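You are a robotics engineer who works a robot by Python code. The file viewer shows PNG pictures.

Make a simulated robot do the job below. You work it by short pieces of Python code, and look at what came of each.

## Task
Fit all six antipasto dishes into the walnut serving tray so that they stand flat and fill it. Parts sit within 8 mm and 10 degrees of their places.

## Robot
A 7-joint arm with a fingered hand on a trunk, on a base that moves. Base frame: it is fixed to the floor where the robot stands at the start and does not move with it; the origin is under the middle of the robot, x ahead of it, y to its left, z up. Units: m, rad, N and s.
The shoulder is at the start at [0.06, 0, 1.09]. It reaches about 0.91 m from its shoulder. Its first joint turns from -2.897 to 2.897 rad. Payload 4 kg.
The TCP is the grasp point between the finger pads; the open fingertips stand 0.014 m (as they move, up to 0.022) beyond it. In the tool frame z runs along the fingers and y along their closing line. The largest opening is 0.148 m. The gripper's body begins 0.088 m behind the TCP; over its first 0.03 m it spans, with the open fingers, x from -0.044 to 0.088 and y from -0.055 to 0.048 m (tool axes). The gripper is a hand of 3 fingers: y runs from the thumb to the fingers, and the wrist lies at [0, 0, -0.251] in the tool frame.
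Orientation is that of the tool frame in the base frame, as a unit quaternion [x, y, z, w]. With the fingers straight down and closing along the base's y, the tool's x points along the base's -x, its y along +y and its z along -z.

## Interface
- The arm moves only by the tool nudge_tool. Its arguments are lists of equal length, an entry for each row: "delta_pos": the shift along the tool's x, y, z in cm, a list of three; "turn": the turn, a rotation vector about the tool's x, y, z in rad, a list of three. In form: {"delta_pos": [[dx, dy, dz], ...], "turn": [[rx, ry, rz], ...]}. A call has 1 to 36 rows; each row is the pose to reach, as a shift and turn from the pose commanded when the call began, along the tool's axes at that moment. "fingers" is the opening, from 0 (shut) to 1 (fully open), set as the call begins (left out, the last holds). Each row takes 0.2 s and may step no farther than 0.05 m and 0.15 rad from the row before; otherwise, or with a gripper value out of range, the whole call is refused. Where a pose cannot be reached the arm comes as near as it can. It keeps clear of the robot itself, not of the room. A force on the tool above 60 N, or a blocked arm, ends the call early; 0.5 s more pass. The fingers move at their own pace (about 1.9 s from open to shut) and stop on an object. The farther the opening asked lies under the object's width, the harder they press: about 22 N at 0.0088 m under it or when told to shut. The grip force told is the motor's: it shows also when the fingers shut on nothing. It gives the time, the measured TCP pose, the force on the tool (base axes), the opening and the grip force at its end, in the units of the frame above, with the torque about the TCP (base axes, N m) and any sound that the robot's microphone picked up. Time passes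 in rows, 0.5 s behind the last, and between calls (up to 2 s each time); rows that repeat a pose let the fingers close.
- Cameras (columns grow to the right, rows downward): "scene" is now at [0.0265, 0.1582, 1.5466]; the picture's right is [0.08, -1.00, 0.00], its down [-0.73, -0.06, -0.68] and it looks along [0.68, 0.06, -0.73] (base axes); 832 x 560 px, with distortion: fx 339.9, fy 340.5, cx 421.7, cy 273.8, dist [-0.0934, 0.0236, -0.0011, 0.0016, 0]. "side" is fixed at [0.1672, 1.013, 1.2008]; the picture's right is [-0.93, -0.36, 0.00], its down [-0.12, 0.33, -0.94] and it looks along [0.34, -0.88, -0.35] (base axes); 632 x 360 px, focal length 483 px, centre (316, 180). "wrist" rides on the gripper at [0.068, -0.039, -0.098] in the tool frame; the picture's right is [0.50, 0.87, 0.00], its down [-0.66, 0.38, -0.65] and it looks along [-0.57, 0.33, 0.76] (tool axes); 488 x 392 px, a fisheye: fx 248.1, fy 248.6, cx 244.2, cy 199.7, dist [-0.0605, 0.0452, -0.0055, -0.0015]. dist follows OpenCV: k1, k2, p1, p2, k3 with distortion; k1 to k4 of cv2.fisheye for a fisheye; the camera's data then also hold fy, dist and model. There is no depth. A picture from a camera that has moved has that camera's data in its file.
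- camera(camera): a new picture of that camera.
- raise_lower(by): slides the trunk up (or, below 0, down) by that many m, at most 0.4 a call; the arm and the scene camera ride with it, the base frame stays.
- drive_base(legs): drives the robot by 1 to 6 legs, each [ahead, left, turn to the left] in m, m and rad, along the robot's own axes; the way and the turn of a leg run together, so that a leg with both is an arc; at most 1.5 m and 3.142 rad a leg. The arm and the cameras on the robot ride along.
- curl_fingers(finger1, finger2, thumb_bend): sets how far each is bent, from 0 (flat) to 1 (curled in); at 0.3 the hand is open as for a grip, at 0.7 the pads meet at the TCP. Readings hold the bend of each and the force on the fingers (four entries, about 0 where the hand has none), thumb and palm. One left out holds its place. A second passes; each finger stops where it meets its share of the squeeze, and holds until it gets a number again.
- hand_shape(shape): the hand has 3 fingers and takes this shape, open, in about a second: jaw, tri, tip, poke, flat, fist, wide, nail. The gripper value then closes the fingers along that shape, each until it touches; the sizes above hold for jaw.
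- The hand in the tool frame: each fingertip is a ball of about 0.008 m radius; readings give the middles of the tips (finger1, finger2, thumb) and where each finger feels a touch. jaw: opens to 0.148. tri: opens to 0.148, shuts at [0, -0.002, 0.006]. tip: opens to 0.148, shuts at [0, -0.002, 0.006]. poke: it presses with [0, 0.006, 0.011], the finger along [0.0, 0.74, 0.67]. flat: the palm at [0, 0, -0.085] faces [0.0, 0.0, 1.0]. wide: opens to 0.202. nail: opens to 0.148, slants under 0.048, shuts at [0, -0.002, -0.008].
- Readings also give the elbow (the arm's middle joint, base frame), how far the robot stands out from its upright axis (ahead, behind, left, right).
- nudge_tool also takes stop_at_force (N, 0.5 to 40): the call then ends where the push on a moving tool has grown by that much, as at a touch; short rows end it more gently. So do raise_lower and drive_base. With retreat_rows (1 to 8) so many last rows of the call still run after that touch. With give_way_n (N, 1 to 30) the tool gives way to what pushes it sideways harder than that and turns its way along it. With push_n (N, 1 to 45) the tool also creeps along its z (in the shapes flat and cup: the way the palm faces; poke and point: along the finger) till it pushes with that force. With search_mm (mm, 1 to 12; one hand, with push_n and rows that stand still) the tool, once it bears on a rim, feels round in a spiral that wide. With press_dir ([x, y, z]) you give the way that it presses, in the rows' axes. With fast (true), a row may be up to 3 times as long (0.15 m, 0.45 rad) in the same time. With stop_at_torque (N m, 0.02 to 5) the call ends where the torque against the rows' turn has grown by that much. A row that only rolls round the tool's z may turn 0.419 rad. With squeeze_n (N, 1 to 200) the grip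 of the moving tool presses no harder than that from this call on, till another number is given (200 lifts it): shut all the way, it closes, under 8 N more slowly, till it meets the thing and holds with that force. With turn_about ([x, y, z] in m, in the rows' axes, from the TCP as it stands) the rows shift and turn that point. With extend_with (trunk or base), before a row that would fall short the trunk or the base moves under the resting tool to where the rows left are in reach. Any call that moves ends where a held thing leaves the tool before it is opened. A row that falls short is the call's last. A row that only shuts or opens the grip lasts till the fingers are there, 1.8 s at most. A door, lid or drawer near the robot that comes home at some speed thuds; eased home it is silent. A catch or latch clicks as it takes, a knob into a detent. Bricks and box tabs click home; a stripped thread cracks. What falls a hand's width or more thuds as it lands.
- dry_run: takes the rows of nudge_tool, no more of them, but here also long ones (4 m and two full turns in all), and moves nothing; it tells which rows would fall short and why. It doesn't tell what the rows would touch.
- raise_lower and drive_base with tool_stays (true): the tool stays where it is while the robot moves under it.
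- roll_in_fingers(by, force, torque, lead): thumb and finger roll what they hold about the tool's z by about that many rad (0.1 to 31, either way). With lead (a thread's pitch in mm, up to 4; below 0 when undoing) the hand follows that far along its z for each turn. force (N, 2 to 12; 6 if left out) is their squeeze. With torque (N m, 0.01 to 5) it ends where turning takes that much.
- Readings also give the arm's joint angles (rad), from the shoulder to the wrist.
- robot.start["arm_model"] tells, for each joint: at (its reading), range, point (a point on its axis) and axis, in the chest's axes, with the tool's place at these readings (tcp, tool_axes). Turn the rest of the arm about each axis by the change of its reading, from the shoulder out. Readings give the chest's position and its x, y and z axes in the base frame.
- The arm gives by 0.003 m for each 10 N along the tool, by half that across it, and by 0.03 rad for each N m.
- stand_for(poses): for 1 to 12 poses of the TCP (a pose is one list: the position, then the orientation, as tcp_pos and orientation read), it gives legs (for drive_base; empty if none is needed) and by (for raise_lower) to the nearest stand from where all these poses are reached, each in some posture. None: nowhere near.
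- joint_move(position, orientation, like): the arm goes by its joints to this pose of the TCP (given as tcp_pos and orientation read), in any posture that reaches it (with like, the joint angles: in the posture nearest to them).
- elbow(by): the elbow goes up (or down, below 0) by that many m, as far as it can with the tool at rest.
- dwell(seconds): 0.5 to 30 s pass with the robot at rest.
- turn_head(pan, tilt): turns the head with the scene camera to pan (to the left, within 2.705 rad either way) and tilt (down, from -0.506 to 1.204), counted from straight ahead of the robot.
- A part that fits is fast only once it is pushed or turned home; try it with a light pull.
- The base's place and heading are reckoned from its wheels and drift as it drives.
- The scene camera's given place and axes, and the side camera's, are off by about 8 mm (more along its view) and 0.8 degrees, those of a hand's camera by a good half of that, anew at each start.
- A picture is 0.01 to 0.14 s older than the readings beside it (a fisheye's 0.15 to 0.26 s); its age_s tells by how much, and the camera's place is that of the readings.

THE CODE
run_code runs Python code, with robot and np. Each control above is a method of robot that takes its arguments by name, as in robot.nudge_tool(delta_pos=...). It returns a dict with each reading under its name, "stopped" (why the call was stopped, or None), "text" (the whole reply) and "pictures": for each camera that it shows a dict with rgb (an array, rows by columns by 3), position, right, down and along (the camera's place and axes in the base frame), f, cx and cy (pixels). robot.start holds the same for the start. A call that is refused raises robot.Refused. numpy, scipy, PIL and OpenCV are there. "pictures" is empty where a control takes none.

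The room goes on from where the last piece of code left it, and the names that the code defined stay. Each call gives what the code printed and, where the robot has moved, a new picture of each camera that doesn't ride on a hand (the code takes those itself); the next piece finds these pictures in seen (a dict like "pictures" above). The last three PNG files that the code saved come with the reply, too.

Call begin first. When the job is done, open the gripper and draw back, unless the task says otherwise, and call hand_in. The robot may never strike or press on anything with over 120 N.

Request:
begin()

```text
The code runs in /workdir/runs/start0.
time: 0.0
tcp_pos: [0.3362, -0.2194, 1.0086]
orientation: [-0.001, 1.0, 0.0, 0.001]
force: [-0.8, 0.5, 0.5]
moment: [0.0, 0.0, 0.02]
grip_width: 0.1477
gripper_force: 0.1
shape: jaw
bend: [0.3, 0.3, 0.3]
finger forces: [0.0, 0.0, 0.1, 0.0, 0.0, 0.0]
fingertips: [[0.071, 0.0414, 0.0061], [-0.0708, 0.0406, 0.0062], [-0.0003, -0.0823, 0.0059]]
joint angles: [0.199, 0.115, -0.503, 2.101, 0.068, 0.939, -2.309]
elbow: [0.1266, -0.0314, 1.4201]
trunk travel left (down, up): [-0.525, 0.065]
robot x, y, heading: [0.0036, 0.0008, -0.004]
stands out: [0.419, 0.285, 0.334, 0.311]
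chest position: [0.0005, -0.0, 1.0899]
chest axes: [[1.0, 0.0, 0.0], [0.0, 1.0, 0.0], [0.0, 0.0, 1.0]]
head pan, tilt: [0.084, 0.819]
at 0 s; pictures: scene, side
```

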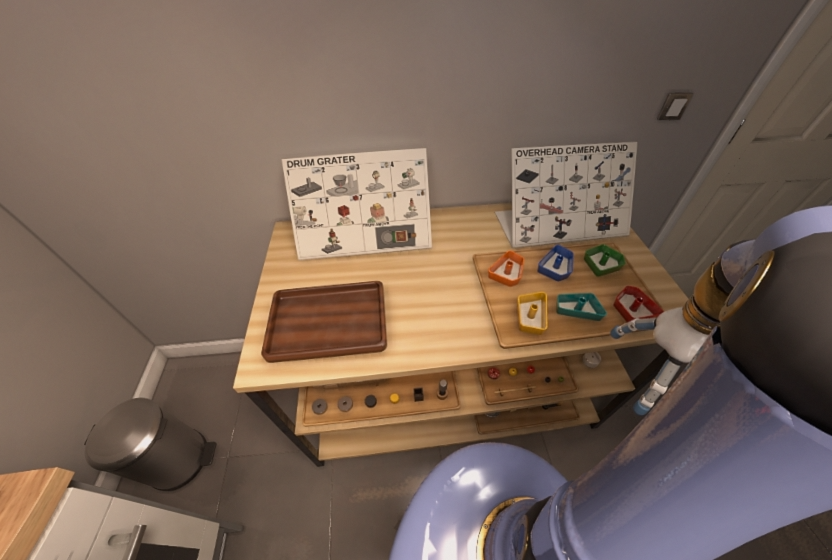

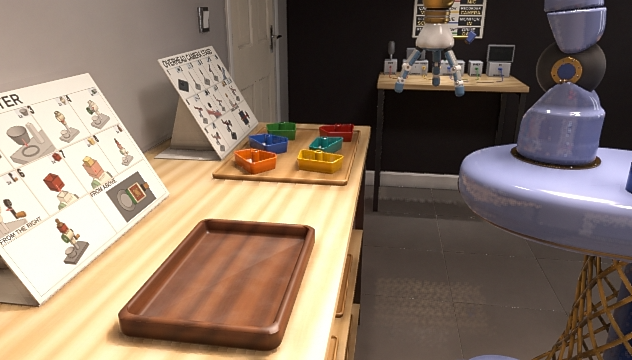

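```python
from PIL import Image
import cv2, json
s=robot.start
print(s.keys())
print(s['text'])
for k,p in s['pictures'].items():
    print(k,{a:b for a,b in p.items() if a!='rgb'})
print(s['arm_model'])
im=Image.fromarray(s['pictures']['scene']['rgb'])
im.crop((460,220,690,360)).resize((1380,840),Image.LANCZOS).save('a.png')
im.crop((240,260,410,380)).resize((1020,720),Image.LANCZOS).save('b.png')
im=Image.fromarray(s['pictures']['side']['rgb'])
im.crop((200,100,380,200)).resize((1260,700),Image.LANCZOS).save('c.png')
```

```text
dict_keys(['stopped', 'text', 'time', 'tcp_pos', 'orientation', 'force', 'moment', 'grip_width', 'gripper_force', 'shape', 'bend', 'finger forces', 'fingertips', 'joint angles', 'elbow', 'trunk travel left (down, up)', 'robot x, y, heading', 'stands out', 'chest position', 'chest axes', 'head pan, tilt', 'pictures', 'arm_model'])
time: 0.0
tcp_pos: [0.3362, -0.2194, 1.0086]
orientation: [-0.001, 1.0, 0.0, 0.001]
force: [-0.8, 0.5, 0.5]
moment: [0.0, 0.0, 0.02]
grip_width: 0.1477
gripper_force: 0.1
shape: jaw
bend: [0.3, 0.3, 0.3]
finger forces: [0.0, 0.0, 0.1, 0.0, 0.0, 0.0]
fingertips: [[0.071, 0.0414, 0.0061], [-0.0708, 0.0406, 0.0062], [-0.0003, -0.0823, 0.0059]]
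joint angles: [0.199, 0.115, -0.503, 2.101, 0.068, 0.939, -2.309]
elbow: [0.1266, -0.0314, 1.4201]
trunk travel left (down, up): [-0.525, 0.065]
robot x, y, heading: [0.0036, 0.0008, -0.004]
stands out: [0.419, 0.285, 0.334, 0.311]
chest position: [0.0005, -0.0, 1.0899]
chest axes: [[1.0, 0.0, 0.0], [0.0, 1.0, 0.0], [0.0, 0.0, 1.0]]
head pan, tilt: [0.084, 0.819]
scene {'position': array([0.0265, 0.1582, 1.5466]), 'right': array([ 0.0829, -0.9966,  0.    ]), 'down': array([-0.7282, -0.0606, -0.6827]), 'along': array([ 0.6803,  0.0566, -0.7307]), 'f': 339.9, 'cx': 421.7, 'cy': 273.8, 'fy': 340.5, 'dist': array([-0.0934,  0.0236, -0.0011,  0.0016,  0.    ]), 'model': 'radial', 'age_s': 0.017}
wrist {'position': array([ 0.2676, -0.2582,  1.1063]), 'right': array([-0.4999,  0.8661,  0.0011]), 'down': array([0.6553, 0.3773, 0.6544]), 'along': array([ 0.5663,  0.3279, -0.7562]), 'f': 248.1, 'cx': 244.2, 'cy': 199.7, 'fy': 248.6, 'dist': array([-0.0605,  0.0452, -0.0055, -0.0015]), 'model': 'fisheye', 'age_s': 0.19}
side {'position': array([0.1672, 1.013 , 1.2008]), 'right': array([-0.9339, -0.3576,  0.    ]), 'down': array([-0.1246,  0.3253, -0.9374]), 'along': array([ 0.3352, -0.8754, -0.3483]), 'f': 483.1, 'cx': 316.0, 'cy': 180.0, 'age_s': 0.051}
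{'at': [0.19827, 0.11519, -0.50283, 2.1019, 0.06859, 0.93951, -2.30959], 'range': [[-2.86234, 2.86234], [-1.46608, 2.05949], [-2.56563, 2.56563], [0.03491, 2.56563], [-2.86234, 2.86234], [-2.00713, 2.00713], [-3.00197, 3.00197]], 'point': [[0.06, 0.0, -0.1617], [0.06, 0.0, 0.0002], [0.0714, -0.0023, 0.1005], [0.1256, -0.0312, 0.3309], [0.205, -0.1001, 0.2992], [0.3362, -0.2196, 0.1695], [0.3362, -0.2197, 0.0995]], 'axis': [[0.0, 0.0, -1.0], [0.197, 0.9804, 0.0], [0.1127, -0.0227, 0.9934], [0.642, 0.7647, -0.0554], [0.5968, -0.5438, -0.59], [0.6735, 0.7392, -0.0001], [0.0001, -0.0001, -1.0]], 'slides': [False, False, False, False, False, False, False], 'tcp': [0.3362, -0.2197, -0.0812], 'tool_axes': [[-1.0, 0.0, -0.0001], [0.0, 1.0, -0.0001], [0.0001, -0.0001, -1.0]]}
at 0 s; pictures: a.png, b.png, c.png
```

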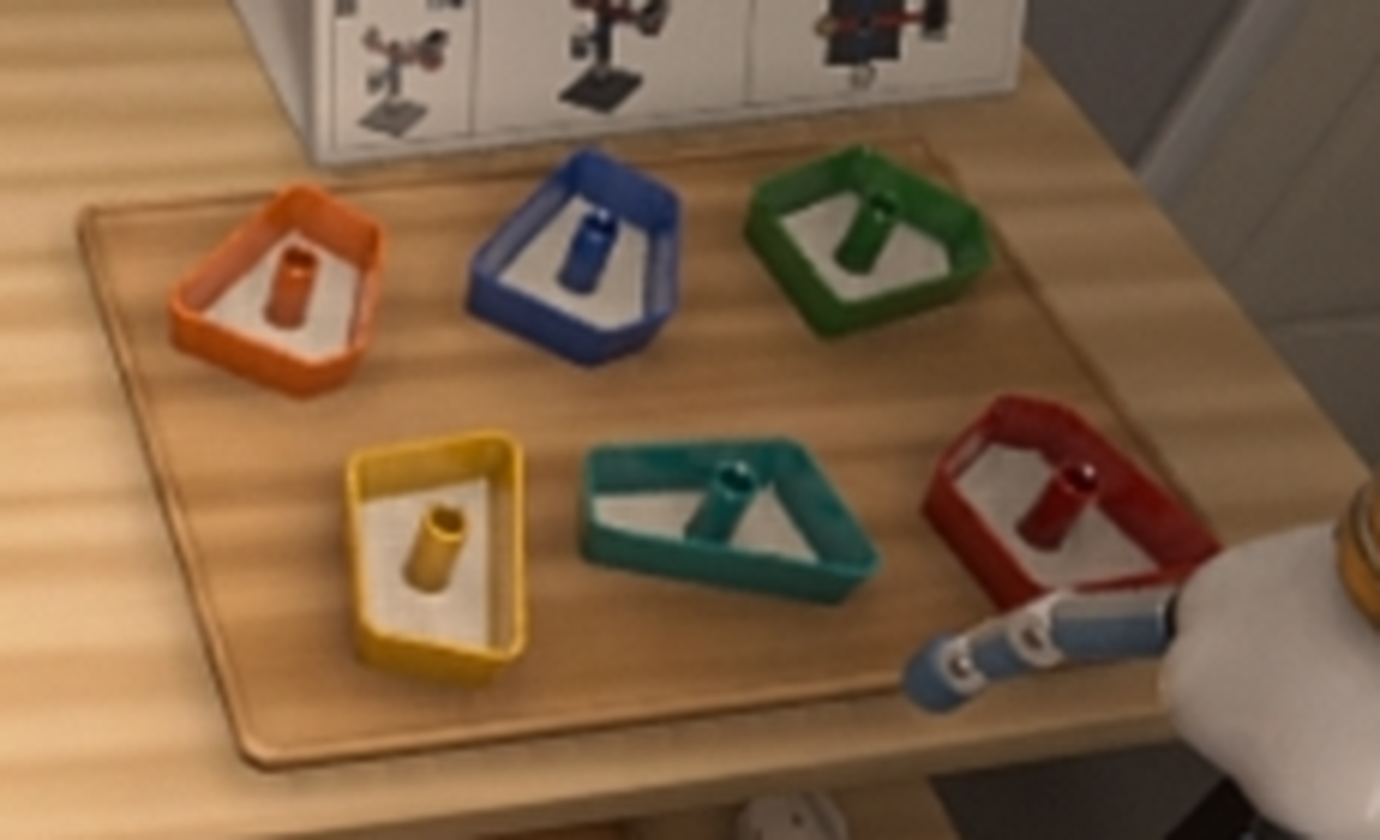

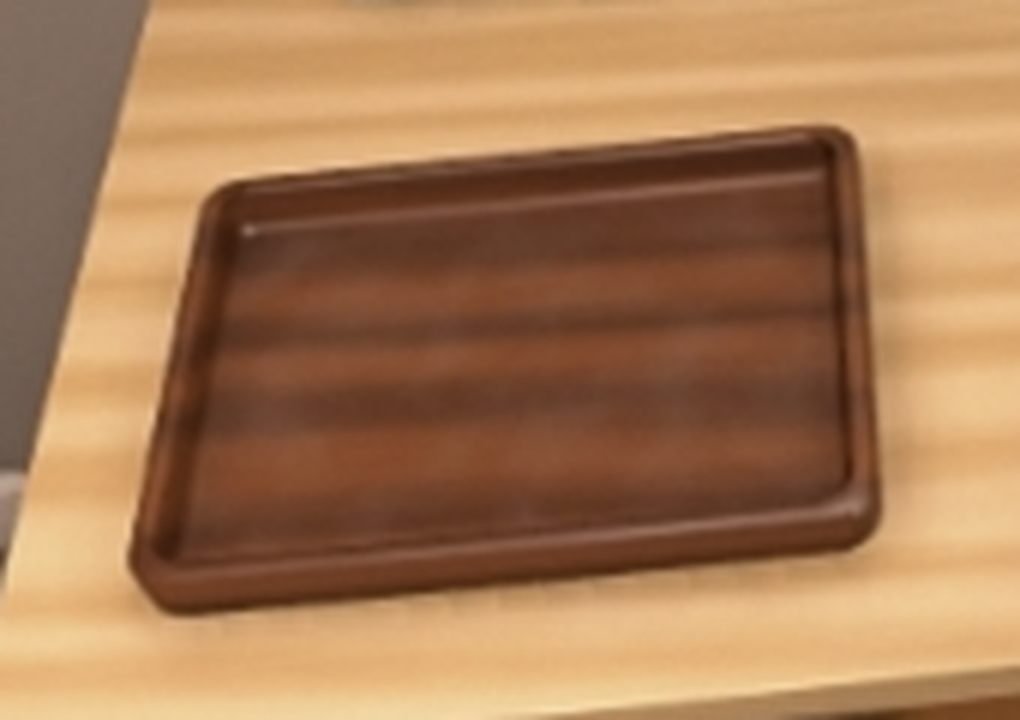

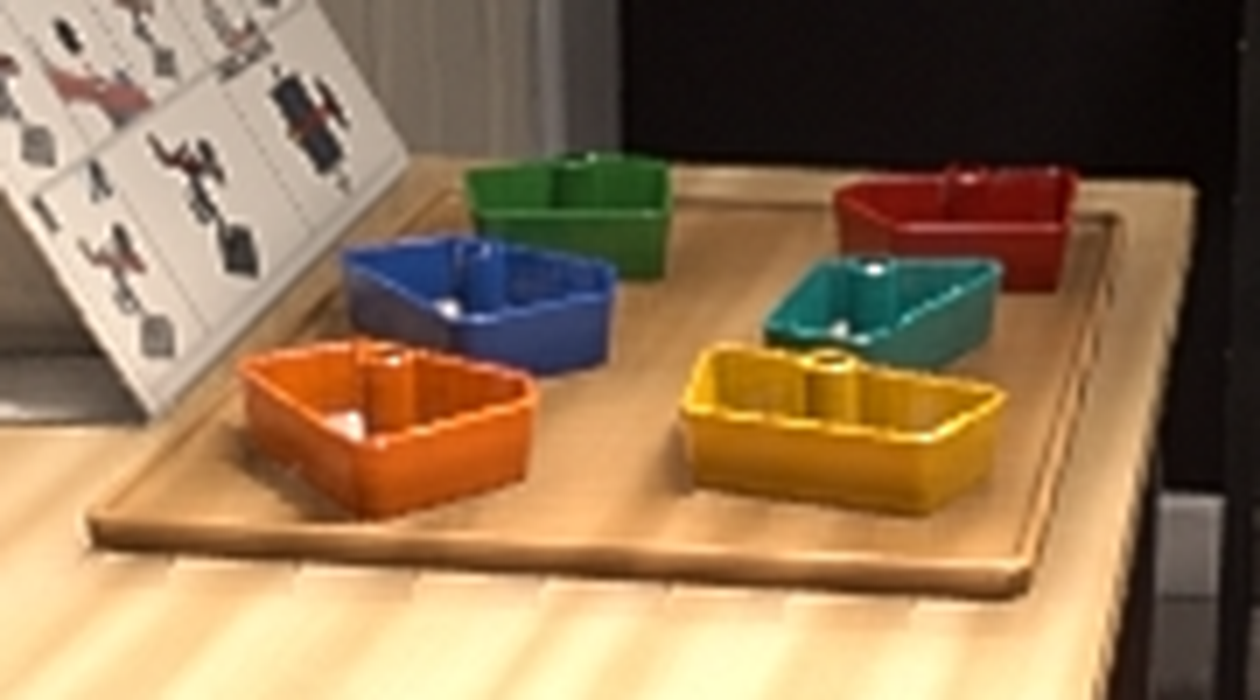

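```python
from scipy.spatial.transform import Rotation as Rot
from scipy.optimize import least_squares
def camR(c): return np.array([c['right'],c['down'],c['along']])
def Kmat(c): return np.array([[c['f'],0,c['cx']],[0,c.get('fy',c['f']),c['cy']],[0,0,1.]])
def undist(c,uv):
    uv=np.asarray(uv,float).reshape(-1,1,2)
    m=c.get('model')
    if m=='fisheye': n=cv2.fisheye.undistortPoints(uv,Kmat(c),np.asarray(c['dist'],float).reshape(4,1))
    elif m=='radial': n=cv2.undistortPointsIter(uv,Kmat(c),np.asarray(c['dist'],float),None,None,(3,50,1e-9))
    else: n=cv2.undistortPoints(uv,Kmat(c),None)
    return n.reshape(-1,2)
def rays(c,uv):
    n=undist(c,uv); d=np.c_[n,np.ones(len(n))]@camR(c)
    return d/np.linalg.norm(d,axis=1,keepdims=True)
def onz(c,uv,z):
    d=rays(c,uv); t=(z-c['position'][2])/d[:,2]
    return c['position']+d*t[:,None]
def proj(c,P):
    P=np.asarray(P,float).reshape(-1,3)
    q=(P-c['position'])@camR(c).T
    m=c.get('model')
    fy=c.get('fy',c['f'])
    if m=='fisheye':
        r=np.hypot(q[:,0],q[:,1]); th=np.arctan2(r,q[:,2]); k=c['dist']
        td=th*(1+k[0]*th**2+k[1]*th**4+k[2]*th**6+k[3]*th**8)
        x=q[:,0]/np.maximum(r,1e-12)*td; y=q[:,1]/np.maximum(r,1e-12)*td
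    else:
        x=q[:,0]/q[:,2]; y=q[:,1]/q[:,2]
        if m=='radial':
            k1,k2,p1,p2,k3=c['dist']; r2=x*x+y*y; g=1+k1*r2+k2*r2**2+k3*r2**3
            x,y=x*g+2*p1*x*y+p2*(r2+2*x*x), y*g+p1*(r2+2*y*y)+2*p2*x*y
    return np.c_[c['f']*x+c['cx'],fy*y+c['cy']]
def tri(obs):
    A=np.zeros((3,3));b=np.zeros(3)
    for c,uv in obs:
        d=rays(c,uv)[0]; M=np.eye(3)-np.outer(d,d); A+=M; b+=M@c['position']
    P=np.linalg.solve(A,b)
    return P,[np.round(proj(c,P)[0]-uv,1) for c,uv in obs]
sc=s['pictures']['scene']; sd=s['pictures']['side']
A=lambda x,y:(460+x/6-.5,220+y/6-.5)
C=lambda x,y:(200+x/7-.5,100+y/7-.5)
for n,a,c in [('or',A(298,260),C(388,352)),('bl',A(598,222),C(480,245)),('gr',A(882,203),C(583,157)),('ye',A(446,520),C(836,360)),('te',A(736,477),C(873,263)),('re',A(1080,476),C(966,173)),('board',A(255,760),C(1025,575)),('board2',A(82,212),C(92,515))]:
    print(n,tri([(sc,a),(sd,c)]))
B=lambda x,y:(240+x/6-.5,260+y/6-.5)
for a,c in [(B(220,192),(122,313)),(B(845,135),(205,221)),(B(865,505),(312,228)),(B(150,565),(278,331))]:
    print(tri([(sc,a),(sd,c)]))
Image.fromarray(s['pictures']['wrist']['rgb']).resize((976,784),Image.LANCZOS).save('a.png')
```

```text
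or (array([ 0.74010908, -0.03893944,  0.8446761 ]), [array([0.1, 1.2]), array([-1. , -0.9])])
bl (array([ 0.77990492, -0.19347413,  0.84332842]), [array([0.1, 1.5]), array([-1.1, -1.1])])
gr (array([ 0.80337684, -0.34384033,  0.84519616]), [array([0.2, 1.8]), array([-1.3, -1.3])])
ye (array([ 0.58440996, -0.08936599,  0.84422989]), [array([0.1, 1.4]), array([-1.1, -0.9])])
te (array([ 0.61989873, -0.22557474,  0.8425081 ]), [array([0.1, 1.5]), array([-1.1, -0.9])])
re (array([ 0.63521333, -0.39014771,  0.84007171]), [array([0.1, 1.2]), array([-0.8, -0.7])])
board (array([ 0.48443076, -0.00605244,  0.80261249]), [array([0. , 1.1]), array([-1. , -0.7])])
board2 (array([0.80611311, 0.06049034, 0.80596833]), [array([0.1, 1. ]), array([-1., -1.])])
(array([0.58988774, 0.61457708, 0.82667528]), [array([0.1, 1.4]), array([-2.3, -1.9])])
(array([0.65357992, 0.32825905, 0.82111025]), [array([0.1, 1.8]), array([-2. , -1.8])])
(array([0.45559953, 0.28774403, 0.82140652]), [array([-0. ,  1.4]), array([-1.6, -1.1])])
(array([0.39281368, 0.57183591, 0.82478897]), [array([-0.5,  3.2]), array([-5.1, -3.6])])
at 0 s; pictures: a.png
```

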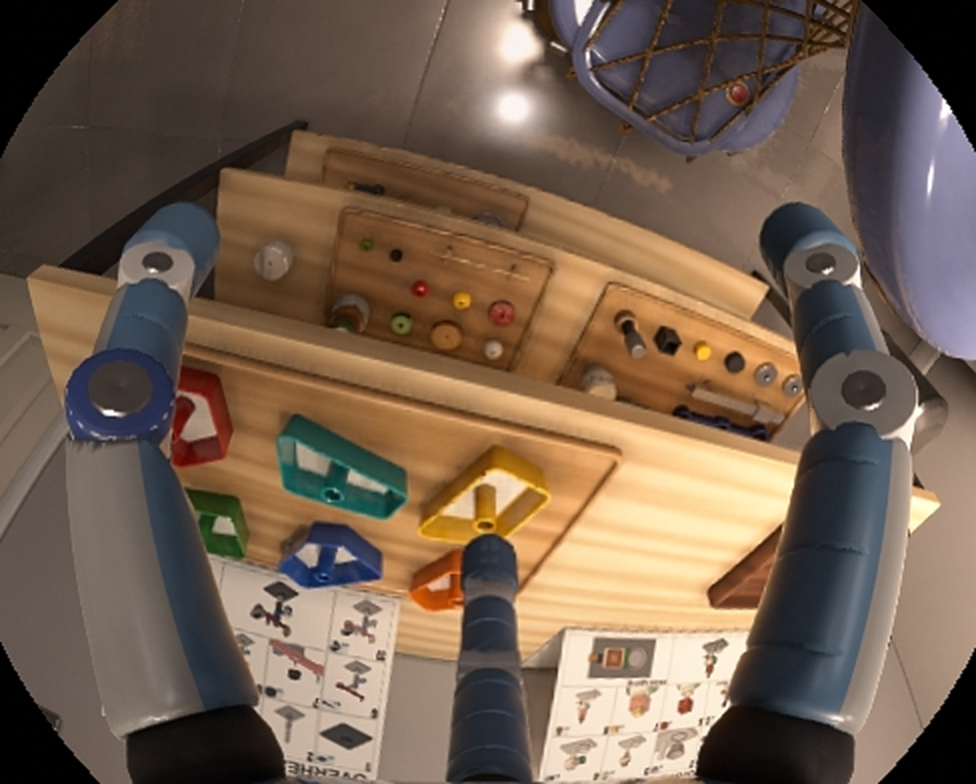

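```python
np.set_printoptions(precision=4,suppress=True,linewidth=150)
P=onz(sc,[(234,388),(420,365),(600,343),(275,222),(500,204),(298,259),(431,248),(513,247),(631,233)],0.797)
print(P)
d=P[2]-P[0]; ang=np.arctan2(d[0],-d[1]); print(np.degrees(ang))
u=np.array([np.cos(ang),np.sin(ang)]); v=np.array([-u[1],u[0]])
print(np.c_[P[:,:2]@u,P[:,:2]@v])
print(tri([(sc,(283,159)),(sd,(-60,100))]))
print(tri([(sc,(427,149)),(sd,(88,73))]))
print(tri([(sc,(512,149)),(sd,(158,60))]))
print(tri([(sc,(637,142)),(sd,(211,46))]))
print(tri([(sc,(431,248)),(sd,(169,196))]))
print(tri([(sc,(513,247)),(sd,(221,159))]))
```

```text
[[ 0.3185  0.6294  0.797 ]
 [ 0.4225  0.1954  0.797 ]
 [ 0.5178 -0.2648  0.797 ]
 [ 0.9342  0.7645  0.797 ]
 [ 1.1067 -0.0478  0.797 ]
 [ 0.7557  0.6152  0.797 ]
 [ 0.841   0.1957  0.797 ]
 [ 0.8687 -0.072   0.797 ]
 [ 0.9807 -0.5024  0.797 ]]
12.562328279775498
[[ 0.4478  0.5451]
 [ 0.4549  0.0988]
 [ 0.4478 -0.3711]
 [ 1.0781  0.543 ]
 [ 1.0698 -0.2874]
 [ 0.8714  0.4361]
 [ 0.8634  0.008 ]
 [ 0.8323 -0.2593]
 [ 0.8479 -0.7036]]
(array([0.8448, 0.6094, 1.0873]), [array([1.1, 2.7]), array([-4.6, -5.2])])
(array([0.9866, 0.2214, 1.0607]), [array([0.3, 1.2]), array([-1.2, -1.5])])
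(array([ 1.0092, -0.035 ,  1.0607]), [array([0.3, 1.7]), array([-1.3, -1.7])])
(array([ 1.12  , -0.459 ,  1.0585]), [array([0.1, 1.6]), array([-0.9, -1.3])])
(array([0.8374, 0.1948, 0.7934]), [array([0.2, 1.6]), array([-1.7, -1.6])])
(array([ 0.8646, -0.0722,  0.7958]), [array([0.1, 1.1]), array([-1., -1.])])
at 0 s; pictures: none, as the robot has not moved
```

```python
r=robot.drive_base(legs=[[0,0,0.223],[0.06,-0.33,0]])
print(r['text'])
r=robot.turn_head(pan=0.0,tilt=0.95)
print(r['text'])
```

```text
time: 3.1
tcp_pos: [0.5073, -0.444, 1.0088]
orientation: [-0.111, 0.994, 0.001, 0.0]
force: [0.0, 0.2, 0.3]
moment: [-0.02, -0.01, 0.0]
grip_width: 0.1477
gripper_force: 0.2
shape: jaw
bend: [0.3, 0.3, 0.3]
finger forces: [0.0, 0.1, 0.0, 0.0, 0.0, 0.0]
fingertips: [[0.071, 0.0414, 0.0061], [-0.0708, 0.0406, 0.0062], [-0.0003, -0.0823, 0.0059]]
joint angles: [0.199, 0.115, -0.503, 2.101, 0.07, 0.941, -2.311]
elbow: [0.2636, -0.3079, 1.4197]
trunk travel left (down, up): [-0.525, 0.065]
robot x, y, heading: [0.1292, -0.3079, 0.22]
stands out: [0.419, 0.338, 0.335, 0.315]
chest position: [0.1311, -0.3057, 1.0897]
chest axes: [[0.975, 0.2222, 0.0], [-0.2222, 0.975, -0.0008], [-0.0002, 0.0008, 1.0]]
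head pan, tilt: [0.084, 0.819]
time: 4.2
tcp_pos: [0.5073, -0.4444, 1.0086]
orientation: [-0.111, 0.994, 0.001, 0.0]
force: [0.3, -0.2, 0.2]
moment: [0.0, 0.01, 0.0]
grip_width: 0.1477
gripper_force: 0.1
shape: jaw
bend: [0.3, 0.3, 0.3]
finger forces: [0.1, 0.0, 0.0, 0.0, 0.0, 0.0]
fingertips: [[0.071, 0.0414, 0.0061], [-0.0708, 0.0406, 0.0062], [-0.0003, -0.0823, 0.0059]]
joint angles: [0.199, 0.115, -0.503, 2.101, 0.068, 0.939, -2.309]
elbow: [0.2636, -0.3079, 1.4197]
trunk travel left (down, up): [-0.525, 0.065]
robot x, y, heading: [0.129, -0.3076, 0.22]
stands out: [0.419, 0.338, 0.329, 0.315]
chest position: [0.1312, -0.3061, 1.0897]
chest axes: [[0.975, 0.2221, 0.0], [-0.2221, 0.975, 0.0], [0.0, 0.0, 1.0]]
head pan, tilt: [0.002, 0.951]
at 4 s; pictures: scene, side
```

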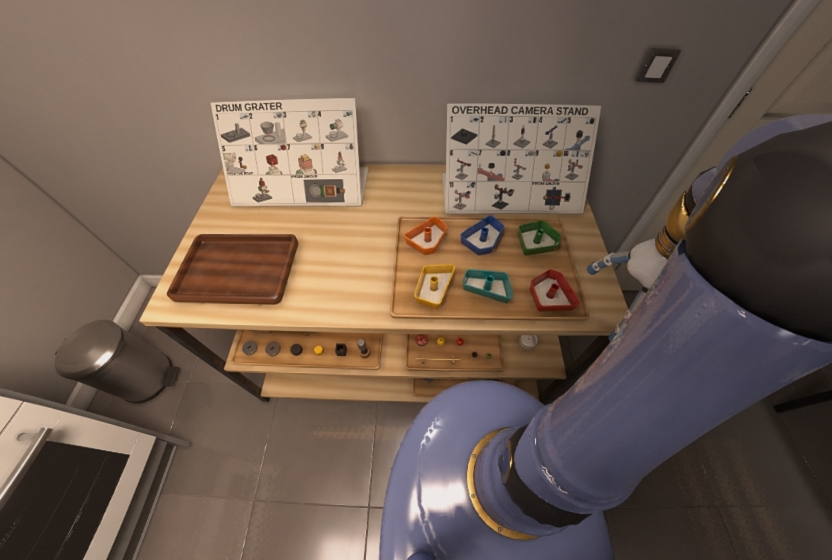

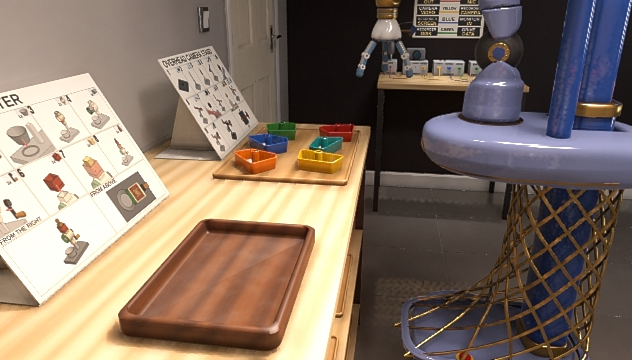

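```python
TH=0.22
U=np.array([np.cos(TH),np.sin(TH),0]); V=np.array([-np.sin(TH),np.cos(TH),0]); Z=np.array([0,0,1.])
def W(u,v,z): return u*U+v*V+z*Z
def uvz(P): P=np.asarray(P); return np.stack([P@U,P@V,P@Z],-1)
R0=Rot.from_matrix(np.diag([-1.,1,-1]))
def Rdown(psi): return Rot.from_euler('z',psi+TH)*R0   # psi relative to the table
state={'r':r}
def upd(r): state['r']=r; return r
def cur():
    r=state['r']; return np.array(r['tcp_pos']),Rot.from_quat(r['orientation'])
def yaw_of(R):
    y=R.apply([0,1,0]); return np.arctan2(y[1],y[0])-np.pi/2-TH
def brief(r):
    p=uvz(np.array(r['tcp_pos'])); R=Rot.from_quat(r['orientation'])
    print('t',r['time'],'uvz',p,'yaw %.1f'%np.degrees(yaw_of(R)),'F',r['force'],'w',r['grip_width'],'gf',r['gripper_force'],'q',np.round(r['joint angles'],2),'STOP' if r['stopped'] else '',r['stopped'] or '')
def rows_to(P,R,step=0.03,astep=0.12,rv=None,minrows=1):
    p0,Rc=cur()
    d=Rc.inv().apply(P-p0)
    if rv is None: rv=(Rc.inv()*R).as_rotvec()
    n=int(max(minrows,np.ceil(np.linalg.norm(d)/step),np.ceil(np.linalg.norm(rv)/astep)))
    f=np.arange(1,n+1)/n
    return [list(d*100*t) for t in f],[list(rv*t) for t in f]
def goto(P,R,step=0.03,astep=0.12,hold=0,quiet=False,**kw):
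    dp,tr=rows_to(np.asarray(P,float),R,step,astep)
    dp+= [dp[-1]]*hold; tr+=[tr[-1]]*hold
    assert len(dp)<=36,len(dp)
    r=upd(robot.nudge_tool(delta_pos=dp,turn=tr,**kw))
    if not quiet or r['stopped']: brief(r)
    return r
shots=[]
def snap(tag='',cam='wrist'):
    r=robot.camera(camera=cam)
    c=dict(r['pictures'][cam]); c['tag']=tag
    rr=r if 'tcp_pos' in r else state['r']
    c['tcp']=np.array(rr['tcp_pos']); c['q']=np.array(rr['orientation']); c['joints']=rr['joint angles']
    shots.append(c); return c
def save(img,name,k=2):
    im=Image.fromarray(img); im.resize((int(im.width*k),int(im.height*k)),Image.LANCZOS).save(name)
sc2=seen['scene']
print(uvz(onz(sc2,[(190,443),(165,560)],0.0)), uvz(onz(sc,[(73,471),(0,560)],0.9)))
r=goto(W(0.52,-0.36,0.98),Rdown(np.radians(-30)))
print(r['text']); print(r['pictures'].keys())
rc=robot.camera(camera='wrist'); print(rc.keys()); print(rc['text'])
c=snap('t0'); save(c['rgb'],'a.png')
```

```text
[[ 0.2758  0.8234  0.    ]
 [-0.1248  0.7714  0.    ]] [[0.2631 0.7556 0.9   ]
 [0.1526 0.7894 0.9   ]]
t 6.9 uvz [ 0.5174 -0.3612  0.977 ] yaw -30.1 F [0.5, -0.7, -0.2] w 0.1477 gf 0.0 q [-0.18  0.28 -0.32  1.98  0.11  0.9  -1.24]  
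time: 6.9
tcp_pos: [0.5838, -0.2396, 0.977]
orientation: [0.152, 0.988, 0.0, -0.002]
force: [0.5, -0.7, -0.2]
moment: [-0.05, -0.01, 0.03]
grip_width: 0.1477
gripper_force: 0.0
shape: jaw
bend: [0.3, 0.3, 0.3]
finger forces: [0.1, 0.1, 0.0, 0.0, 0.1, 0.1]
fingertips: [[0.071, 0.0414, 0.0061], [-0.0708, 0.0406, 0.0062], [-0.0003, -0.0823, 0.0059]]
joint angles: [-0.182, 0.283, -0.316, 1.983, 0.112, 0.895, -1.236]
elbow: [0.3092, -0.2548, 1.4057]
joints allow a turn about the tool's z of: [5.061, -1.92]
trunk travel left (down, up): [-0.525, 0.065]
robot x, y, heading: [0.129, -0.3076, 0.22]
stands out: [0.547, 0.338, 0.329, 0.315]
chest position: [0.1311, -0.3061, 1.0897]
chest axes: [[0.975, 0.2221, 0.0001], [-0.2221, 0.975, 0.0], [-0.0001, 0.0, 1.0]]
head pan, tilt: [0.002, 0.951]
dict_keys([])
dict_keys(['stopped', 'text', 'taken', 'pictures'])
taken
at 7 s; pictures: scene, side, a.png
```

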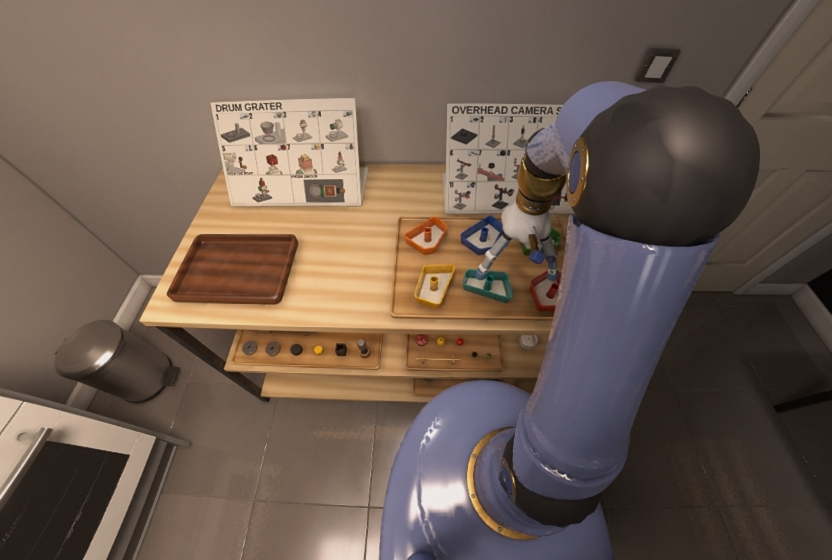

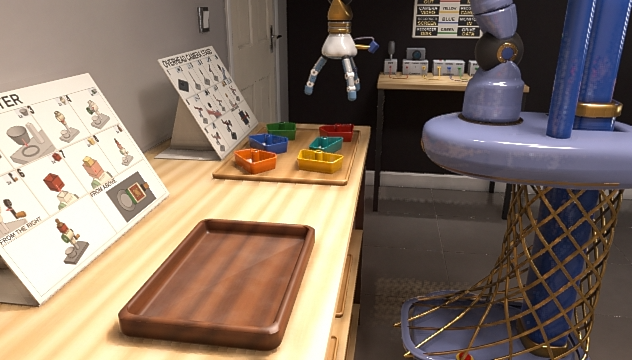

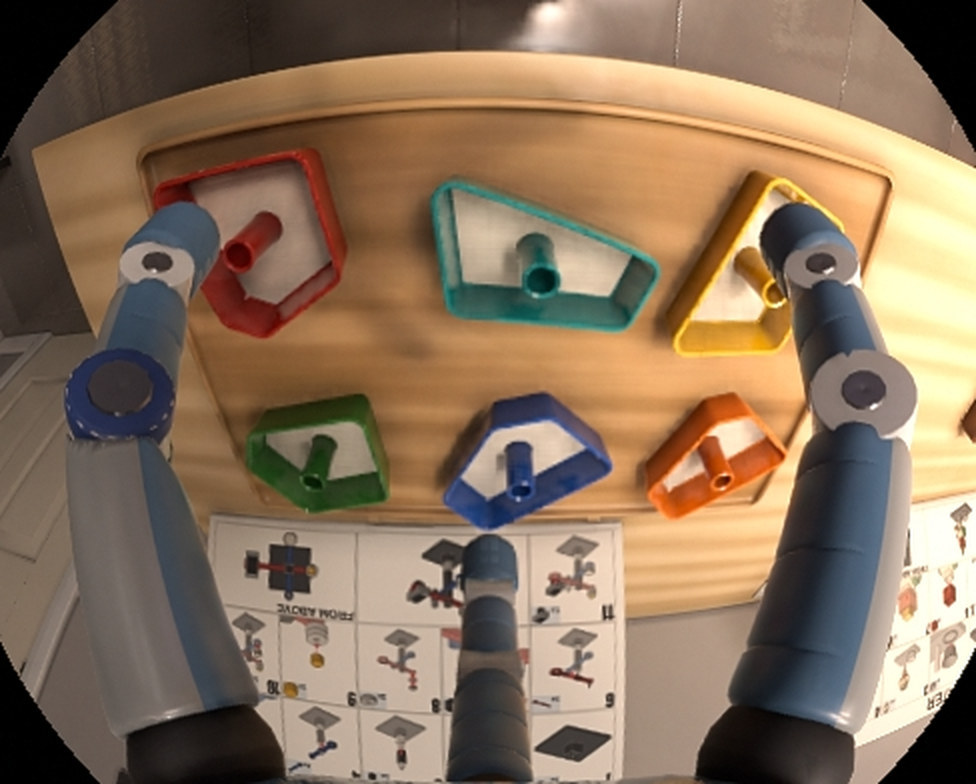

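```python
D0={'or':(0.714,-0.199),'bl':(0.719,-0.358),'gr':(0.709,-0.510),'re':(0.535,-0.519),'te':(0.556,-0.355),'ye':(0.551,-0.214)}
ims=[]
for n in ['te','ye','or','bl','gr','re']:
    u_,v_=D0[n]
    uu=min(u_+0.02,0.69)
    r=goto(W(uu,v_,0.925),Rdown(np.radians(-30)),hold=1)
    robot.dwell(seconds=0.5); 
    c=snap(n); ims.append(c['rgb'])
save(np.vstack([np.hstack(ims[:3]),np.hstack(ims[3:])]),'a.png',1.25)
```

```text
t 8.0 uvz [ 0.5772 -0.3544  0.927 ] yaw -30.0 F [-0.1, -0.5, -0.3] w 0.1477 gf 0.0 q [-0.14  0.51 -0.27  1.81  0.18  0.84 -1.25]  
t 9.9 uvz [ 0.5698 -0.2146  0.9244] yaw -30.1 F [0.0, 0.2, 0.0] w 0.1477 gf 0.0 q [-0.44  0.53 -0.25  1.79  0.17  0.84 -0.94]  
t 12.2 uvz [ 0.692  -0.2     0.9259] yaw -29.5 F [1.2, 0.3, 0.2] w 0.1477 gf 0.1 q [-0.33  0.86 -0.22  1.16  0.18  1.13 -0.94]  
t 14.3 uvz [ 0.6894 -0.3561  0.9268] yaw -30.0 F [0.7, 0.0, 0.5] w 0.1477 gf 0.0 q [-0.08  0.82 -0.24  1.26  0.2   1.09 -1.22]  
t 16.7 uvz [ 0.6876 -0.5091  0.9244] yaw -30.4 F [0.1, 0.4, 0.2] w 0.1477 gf 0.1 q [ 0.18  0.91 -0.26  1.09  0.22  1.17 -1.47]  
t 18.6 uvz [ 0.556  -0.522   0.9233] yaw -29.9 F [0.4, 0.8, 1.0] w 0.1477 gf 0.0 q [ 0.23  0.57 -0.26  1.73  0.18  0.87 -1.61]
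at 19 s; pictures: scene, side, a.png
```

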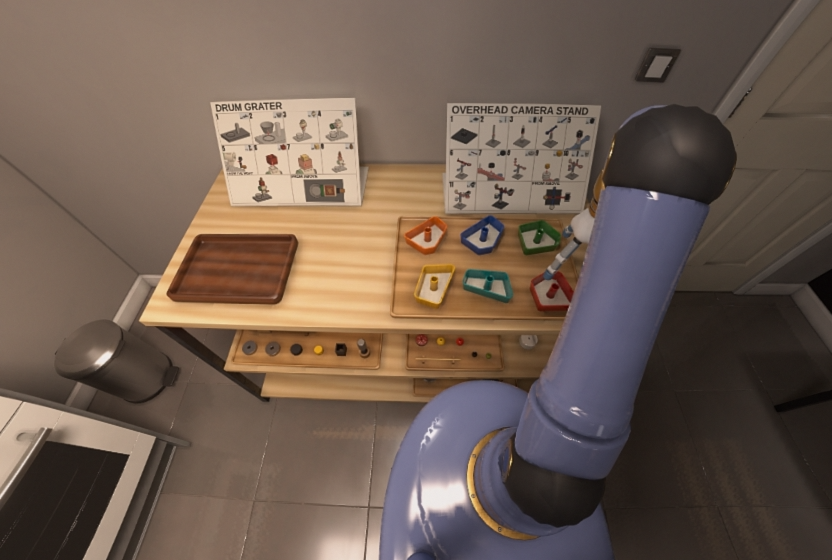

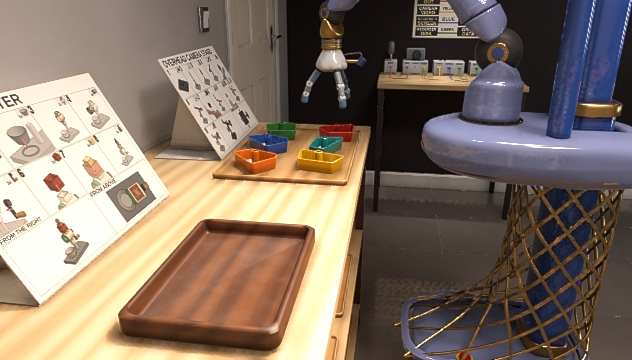

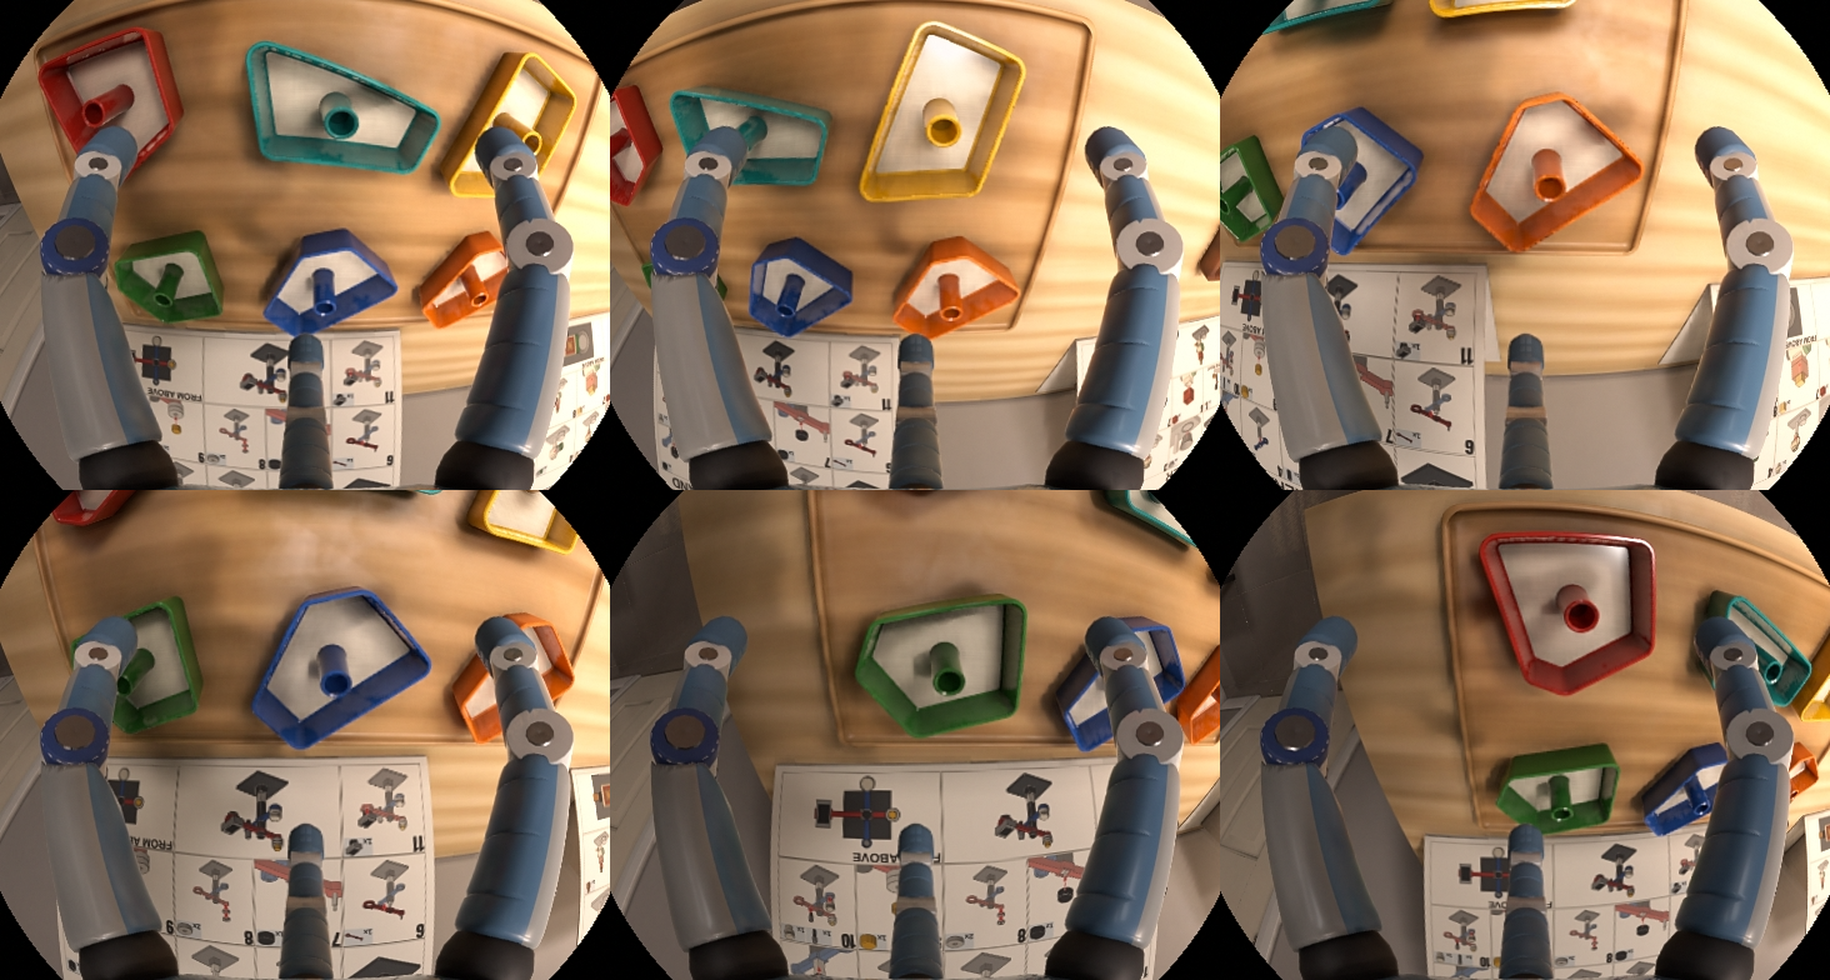

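```python
def settle():
    return upd(robot.dwell(seconds=0.5))
settle()
ims=[]
for (uu,vv,zz,yy) in [(0.60,-0.42,0.95,40),(0.62,-0.30,0.95,-60),(0.63,-0.26,0.94,-120),(0.63,-0.42,0.94,-120),(0.66,-0.44,0.94,-210),(0.66,-0.28,0.94,-210)]:
    r=goto(W(uu,vv,zz),Rdown(np.radians(yy)),hold=1)
    settle()
    c=snap('cal'); ims.append(c['rgb'])
save(np.vstack([np.hstack(ims[:3]),np.hstack(ims[3:])]),'a.png',1.25)
```

```text
t 22.3 uvz [ 0.6005 -0.4206  0.951 ] yaw 40.1 F [-0.2, -0.2, 0.2] w 0.1477 gf 0.0 q [ 0.22  0.54  0.03  1.66 -0.02  0.95 -2.44]  
t 26.1 uvz [ 0.6176 -0.2983  0.9514] yaw -59.9 F [-1.0, 0.2, -0.2] w 0.1477 gf 0.1 q [-0.29  0.59 -0.33  1.6   0.22  0.99 -0.64]  
t 28.8 uvz [ 0.6321 -0.2592  0.9416] yaw -120.3 F [1.2, 0.2, -0.4] w 0.1477 gf 0.1 q [-0.5   0.7  -0.56  1.54  0.41  1.03  0.37]  
t 31.1 uvz [ 0.6304 -0.4219  0.9376] yaw -120.2 F [0.3, -0.5, 0.1] w 0.1477 gf 0.0 q [-0.19  0.71 -0.57  1.52  0.42  1.04  0.04]  
t 34.8 uvz [ 0.66   -0.4377  0.9411] yaw -210.0 F [-0.5, -0.6, 0.3] w 0.1477 gf 0.0 q [-0.3   0.9  -0.88  1.36  0.7   1.2   1.46]  
t 36.9 uvz [ 0.6596 -0.2787  0.9404] yaw -209.9 F [0.5, 0.7, -0.1] w 0.1477 gf 0.2 q [-0.61  0.88 -0.89  1.41  0.7   1.18  1.73]
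at 37 s; pictures: scene, side, a.png
```

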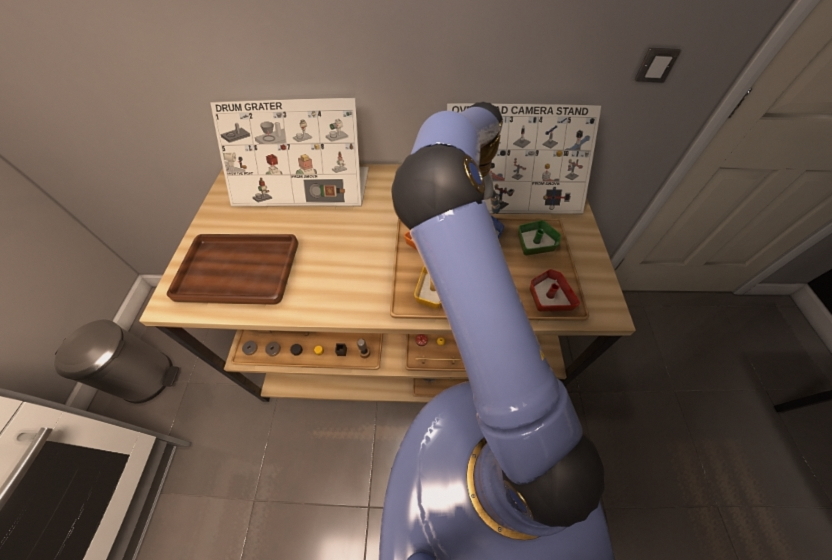

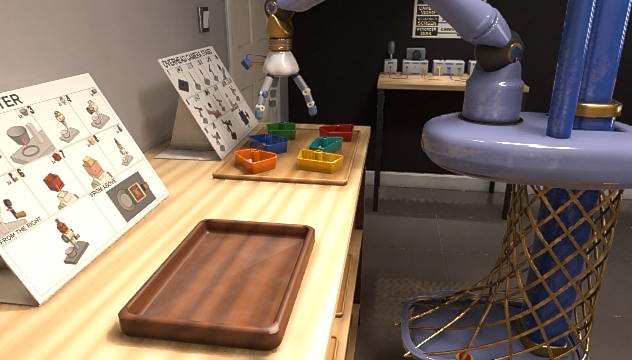

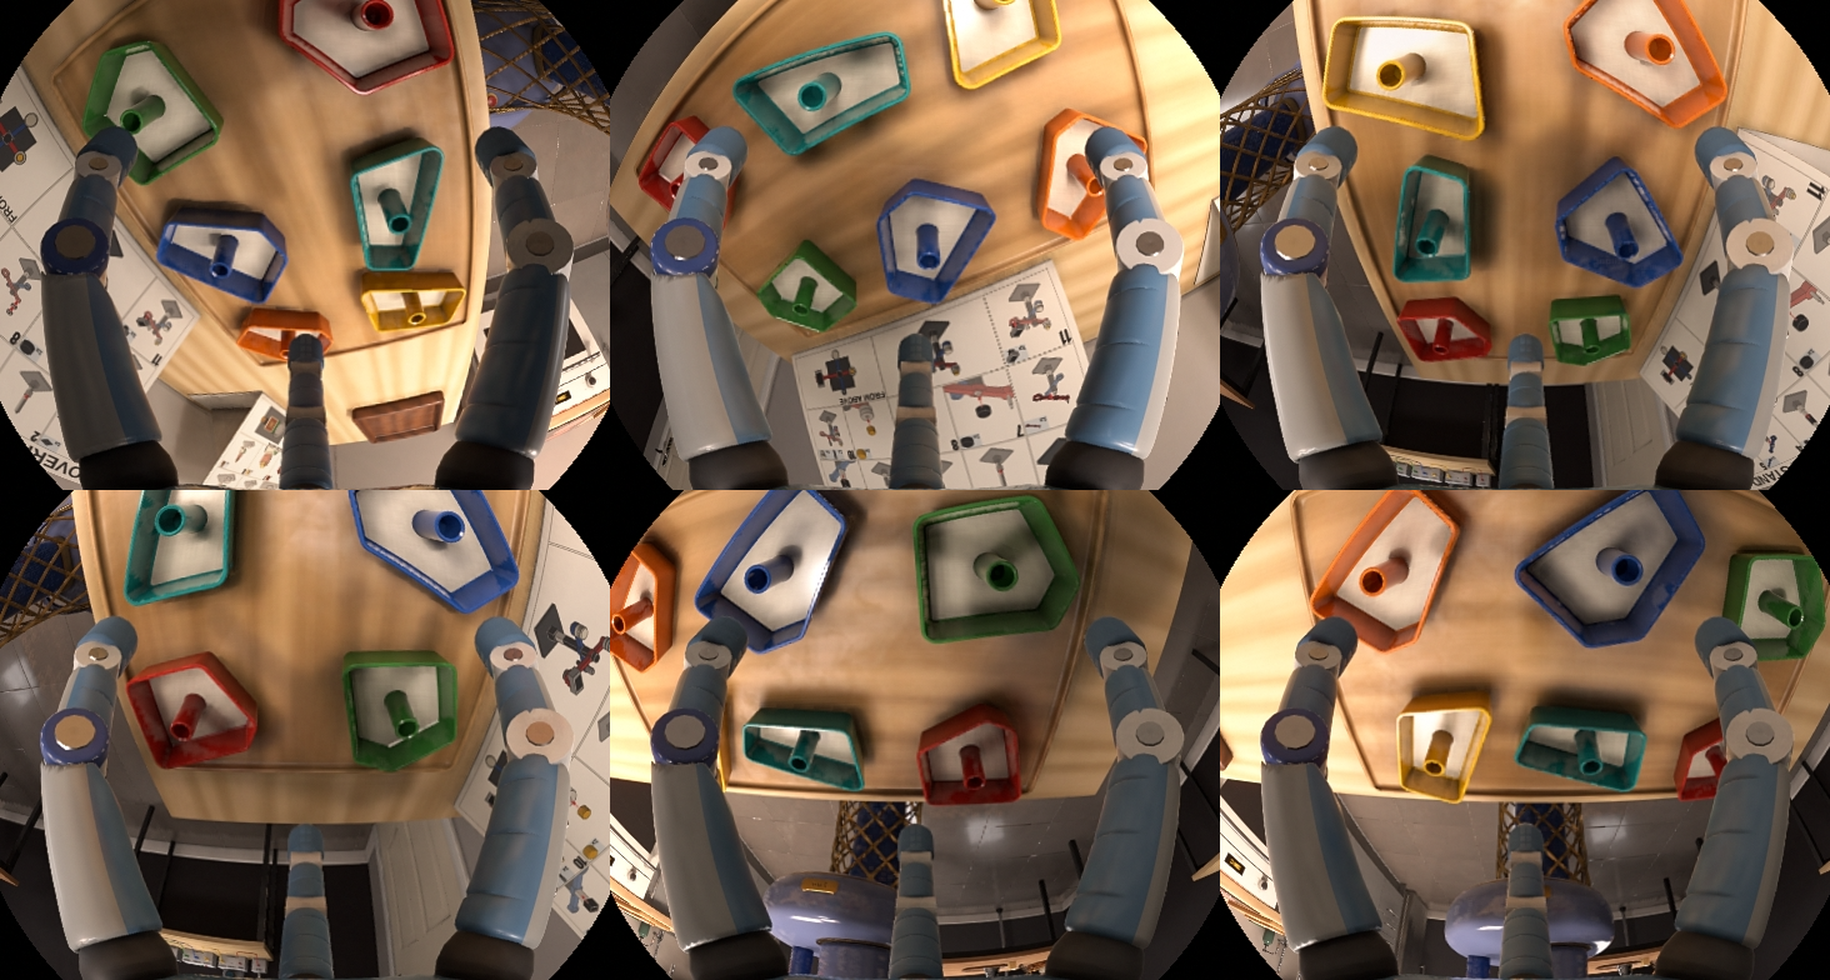

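```python
raw={1:dict(te=(342,123),re=(93,111),gr=(162,298),bl=(325,309),or_=(481,298),ye=(533,141)),
2:dict(ye=(943,130),bl=(789,300),or_=(952,312)),3:dict(or_=(1551,186)),4:dict(bl=(336,684),gr=(125,686)),5:dict(gr=(948,682)),
6:dict(re=(1581,615),gr=(1562,813),te=(1774,672),bl=(1699,809)),
7:dict(re=(376,13),gr=(131,123),te=(400,222),bl=(221,269),ye=(417,318)),
8:dict(te=(813,96),bl=(928,259),gr=(803,309)),
9:dict(ye=(1392,75),or_=(1659,50),te=(1429,247),bl=(1629,249),re=(1440,347),gr=(1593,348)),
10:dict(te=(170,520),bl=(449,527),re=(182,729),gr=(408,728)),
11:dict(bl=(758,578),gr=(1003,576),or_=(620,622),te=(801,768),re=(975,780)),
12:dict(or_=(1374,580),bl=(1628,571),gr=(1792,615),ye=(1435,766),te=(1591,768))}
names=['or','bl','gr','re','te','ye']
obs=[]
for i,dd in raw.items():
    for n,(x,y) in dd.items(): obs.append((i,n[:2],np.array([(x%610+.5)/1.25-.5,(y%490+.5)/1.25-.5])))
for n,(x,y) in dict(re=(239,257),te=(541,279),gr=(313,480),bl=(520,490),or_=(722,481)).items(): obs.append((0,n[:2],np.array([(x+.5)/2-.5,(y+.5)/2-.5])))
def corr(c,m):
    R=camR(c).T
    c2=dict(c); c2['position']=c['position']+R@m[:3]
    R2=R@Rot.from_rotvec(m[3:6]).as_matrix()
    c2['right'],c2['down'],c2['along']=R2[:,0],R2[:,1],R2[:,2]
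    if len(m)>6: c2['cx']=c['cx']+m[6]; c2['cy']=c['cy']+m[7]
    return c2
def res(x):
    m=x[:6]; out=[]
    cs={i:corr(shots[i],m) for i in range(13)}
    for i,n,uv in obs:
        k=names.index(n); out+=list(proj(cs[i],W(x[6+2*k],x[7+2*k],x[18]))[0]-uv)
    return np.r_[out,m[:3]/0.005*.7,m[3:]/0.008*.7]
x0=np.r_[np.zeros(6),np.array([D0[n] for n in names]).ravel(),0.843]
sol=least_squares(res,x0,x_scale=0.001)
print(sol.x, np.sqrt(np.mean(res(x0)**2)), np.sqrt(np.mean(sol.fun**2)))
print(np.sqrt(np.diag(np.linalg.inv(sol.jac.T@sol.jac)))*0.7)
for (i,n,uv),e in zip(obs,sol.fun[:-6].reshape(-1,2)): print(i,n,np.round(e,1),end='; ')
mount=sol.x[:6]; posts={n:sol.x[6+2*k:8+2*k] for k,n in enumerate(names)}; zpost=sol.x[18]
def ortho(c,uc,vc,z,half=0.08,res=0.0004,halfv=None):
    halfv=halfv or half
    us=uc+half-np.arange(int(round(2*half/res)))*res; vs=vc+halfv-np.arange(int(round(2*halfv/res)))*res
    uu,vv=np.meshgrid(us,vs,indexing='ij')
    P=uu[...,None]*U+vv[...,None]*V+z*Z
    q=proj(c,P.reshape(-1,3)).reshape(len(us),len(vs),2).astype(np.float32)
    return cv2.remap(c['rgb'],q[...,0],q[...,1],cv2.INTER_CUBIC)
ims=[]
for i,n in zip(range(1,7),['te','ye','or','bl','gr','re']):
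    ims.append(ortho(corr(shots[i],mount),*posts[n],zpost-0.004,res=0.00032))
save(np.vstack([np.hstack(ims[:3]),np.hstack(ims[3:])]),'a.png',1)
```

```text
[ 0.0003  0.0001  0.0033  0.0016 -0.0023 -0.0033  0.7094 -0.1834  0.7121 -0.338   0.7079 -0.4883  0.5293 -0.4913  0.5507 -0.3348  0.5482 -0.1997
  0.8522] 13.743084397861216 1.2742064629044325
[0.0004 0.0032 0.0037 0.0017 0.0016 0.0013 0.0003 0.0003 0.0003 0.0002 0.0003 0.0003 0.0003 0.0003 0.0003 0.0003 0.0003 0.0003 0.0049]
1 te [-0.2 -0.5]; 1 re [0.9 1.2]; 1 gr [1.5 1.2]; 1 bl [-0.1 -1.2]; 1 or [-1.4  1.2]; 1 ye [-1.7  2.2]; 2 ye [1.4 0.1]; 2 bl [-1.1  7.1]; 2 or [ 0.3 -0.5]; 3 or [-0.   1.4]; 4 bl [ 0.3 -1.7]; 4 gr [-1.4 -1.8]; 5 gr [0.2 0.7]; 6 re [-1.  -0.2]; 6 gr [-0.6  0.6]; 6 te [-1.8 -0.9]; 6 bl [ 1.4 -1. ]; 7 re [-0.   0.1]; 7 gr [-0.1 -1.1]; 7 te [-0.8  0.3]; 7 bl [-1.1 -0.7]; 7 ye [-0.3 -1.1]; 8 te [-1.2 -1.1]; 8 bl [0.3 0.6]; 8 gr [-1.1 -0.4]; 9 ye [-1.5  0.4]; 9 or [ 0.6 -0.5]; 9 te [-1.9 -0.6]; 9 bl [-1.4  0.5]; 9 re [0.4 1.2]; 9 gr [0.2 0.6]; 10 te [0.8 0. ]; 10 bl [ 0.9 -0.1]; 10 re [0.4 0.5]; 10 gr [ 0.4 -0.7]; 11 bl [1.  0.2]; 11 gr [-1.2 -1.2]; 11 or [0.4 0.3]; 11 te [-0.5 -4.1]; 11 re [-0.   0.9]; 12 or [0.3 1.7]; 12 bl [-0.4 -0.1]; 12 gr [2.1 1.8]; 12 ye [0.3 1.5]; 12 te [ 0.7 -0.8]; 0 re [ 1.9 -2.3]; 0 te [ 1.4 -0.7]; 0 gr [ 1.7 -0.1]; 0 bl [ 1.5 -1.1]; 0 or [ 0.1 -1.3];
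at 37 s; pictures: a.png
```

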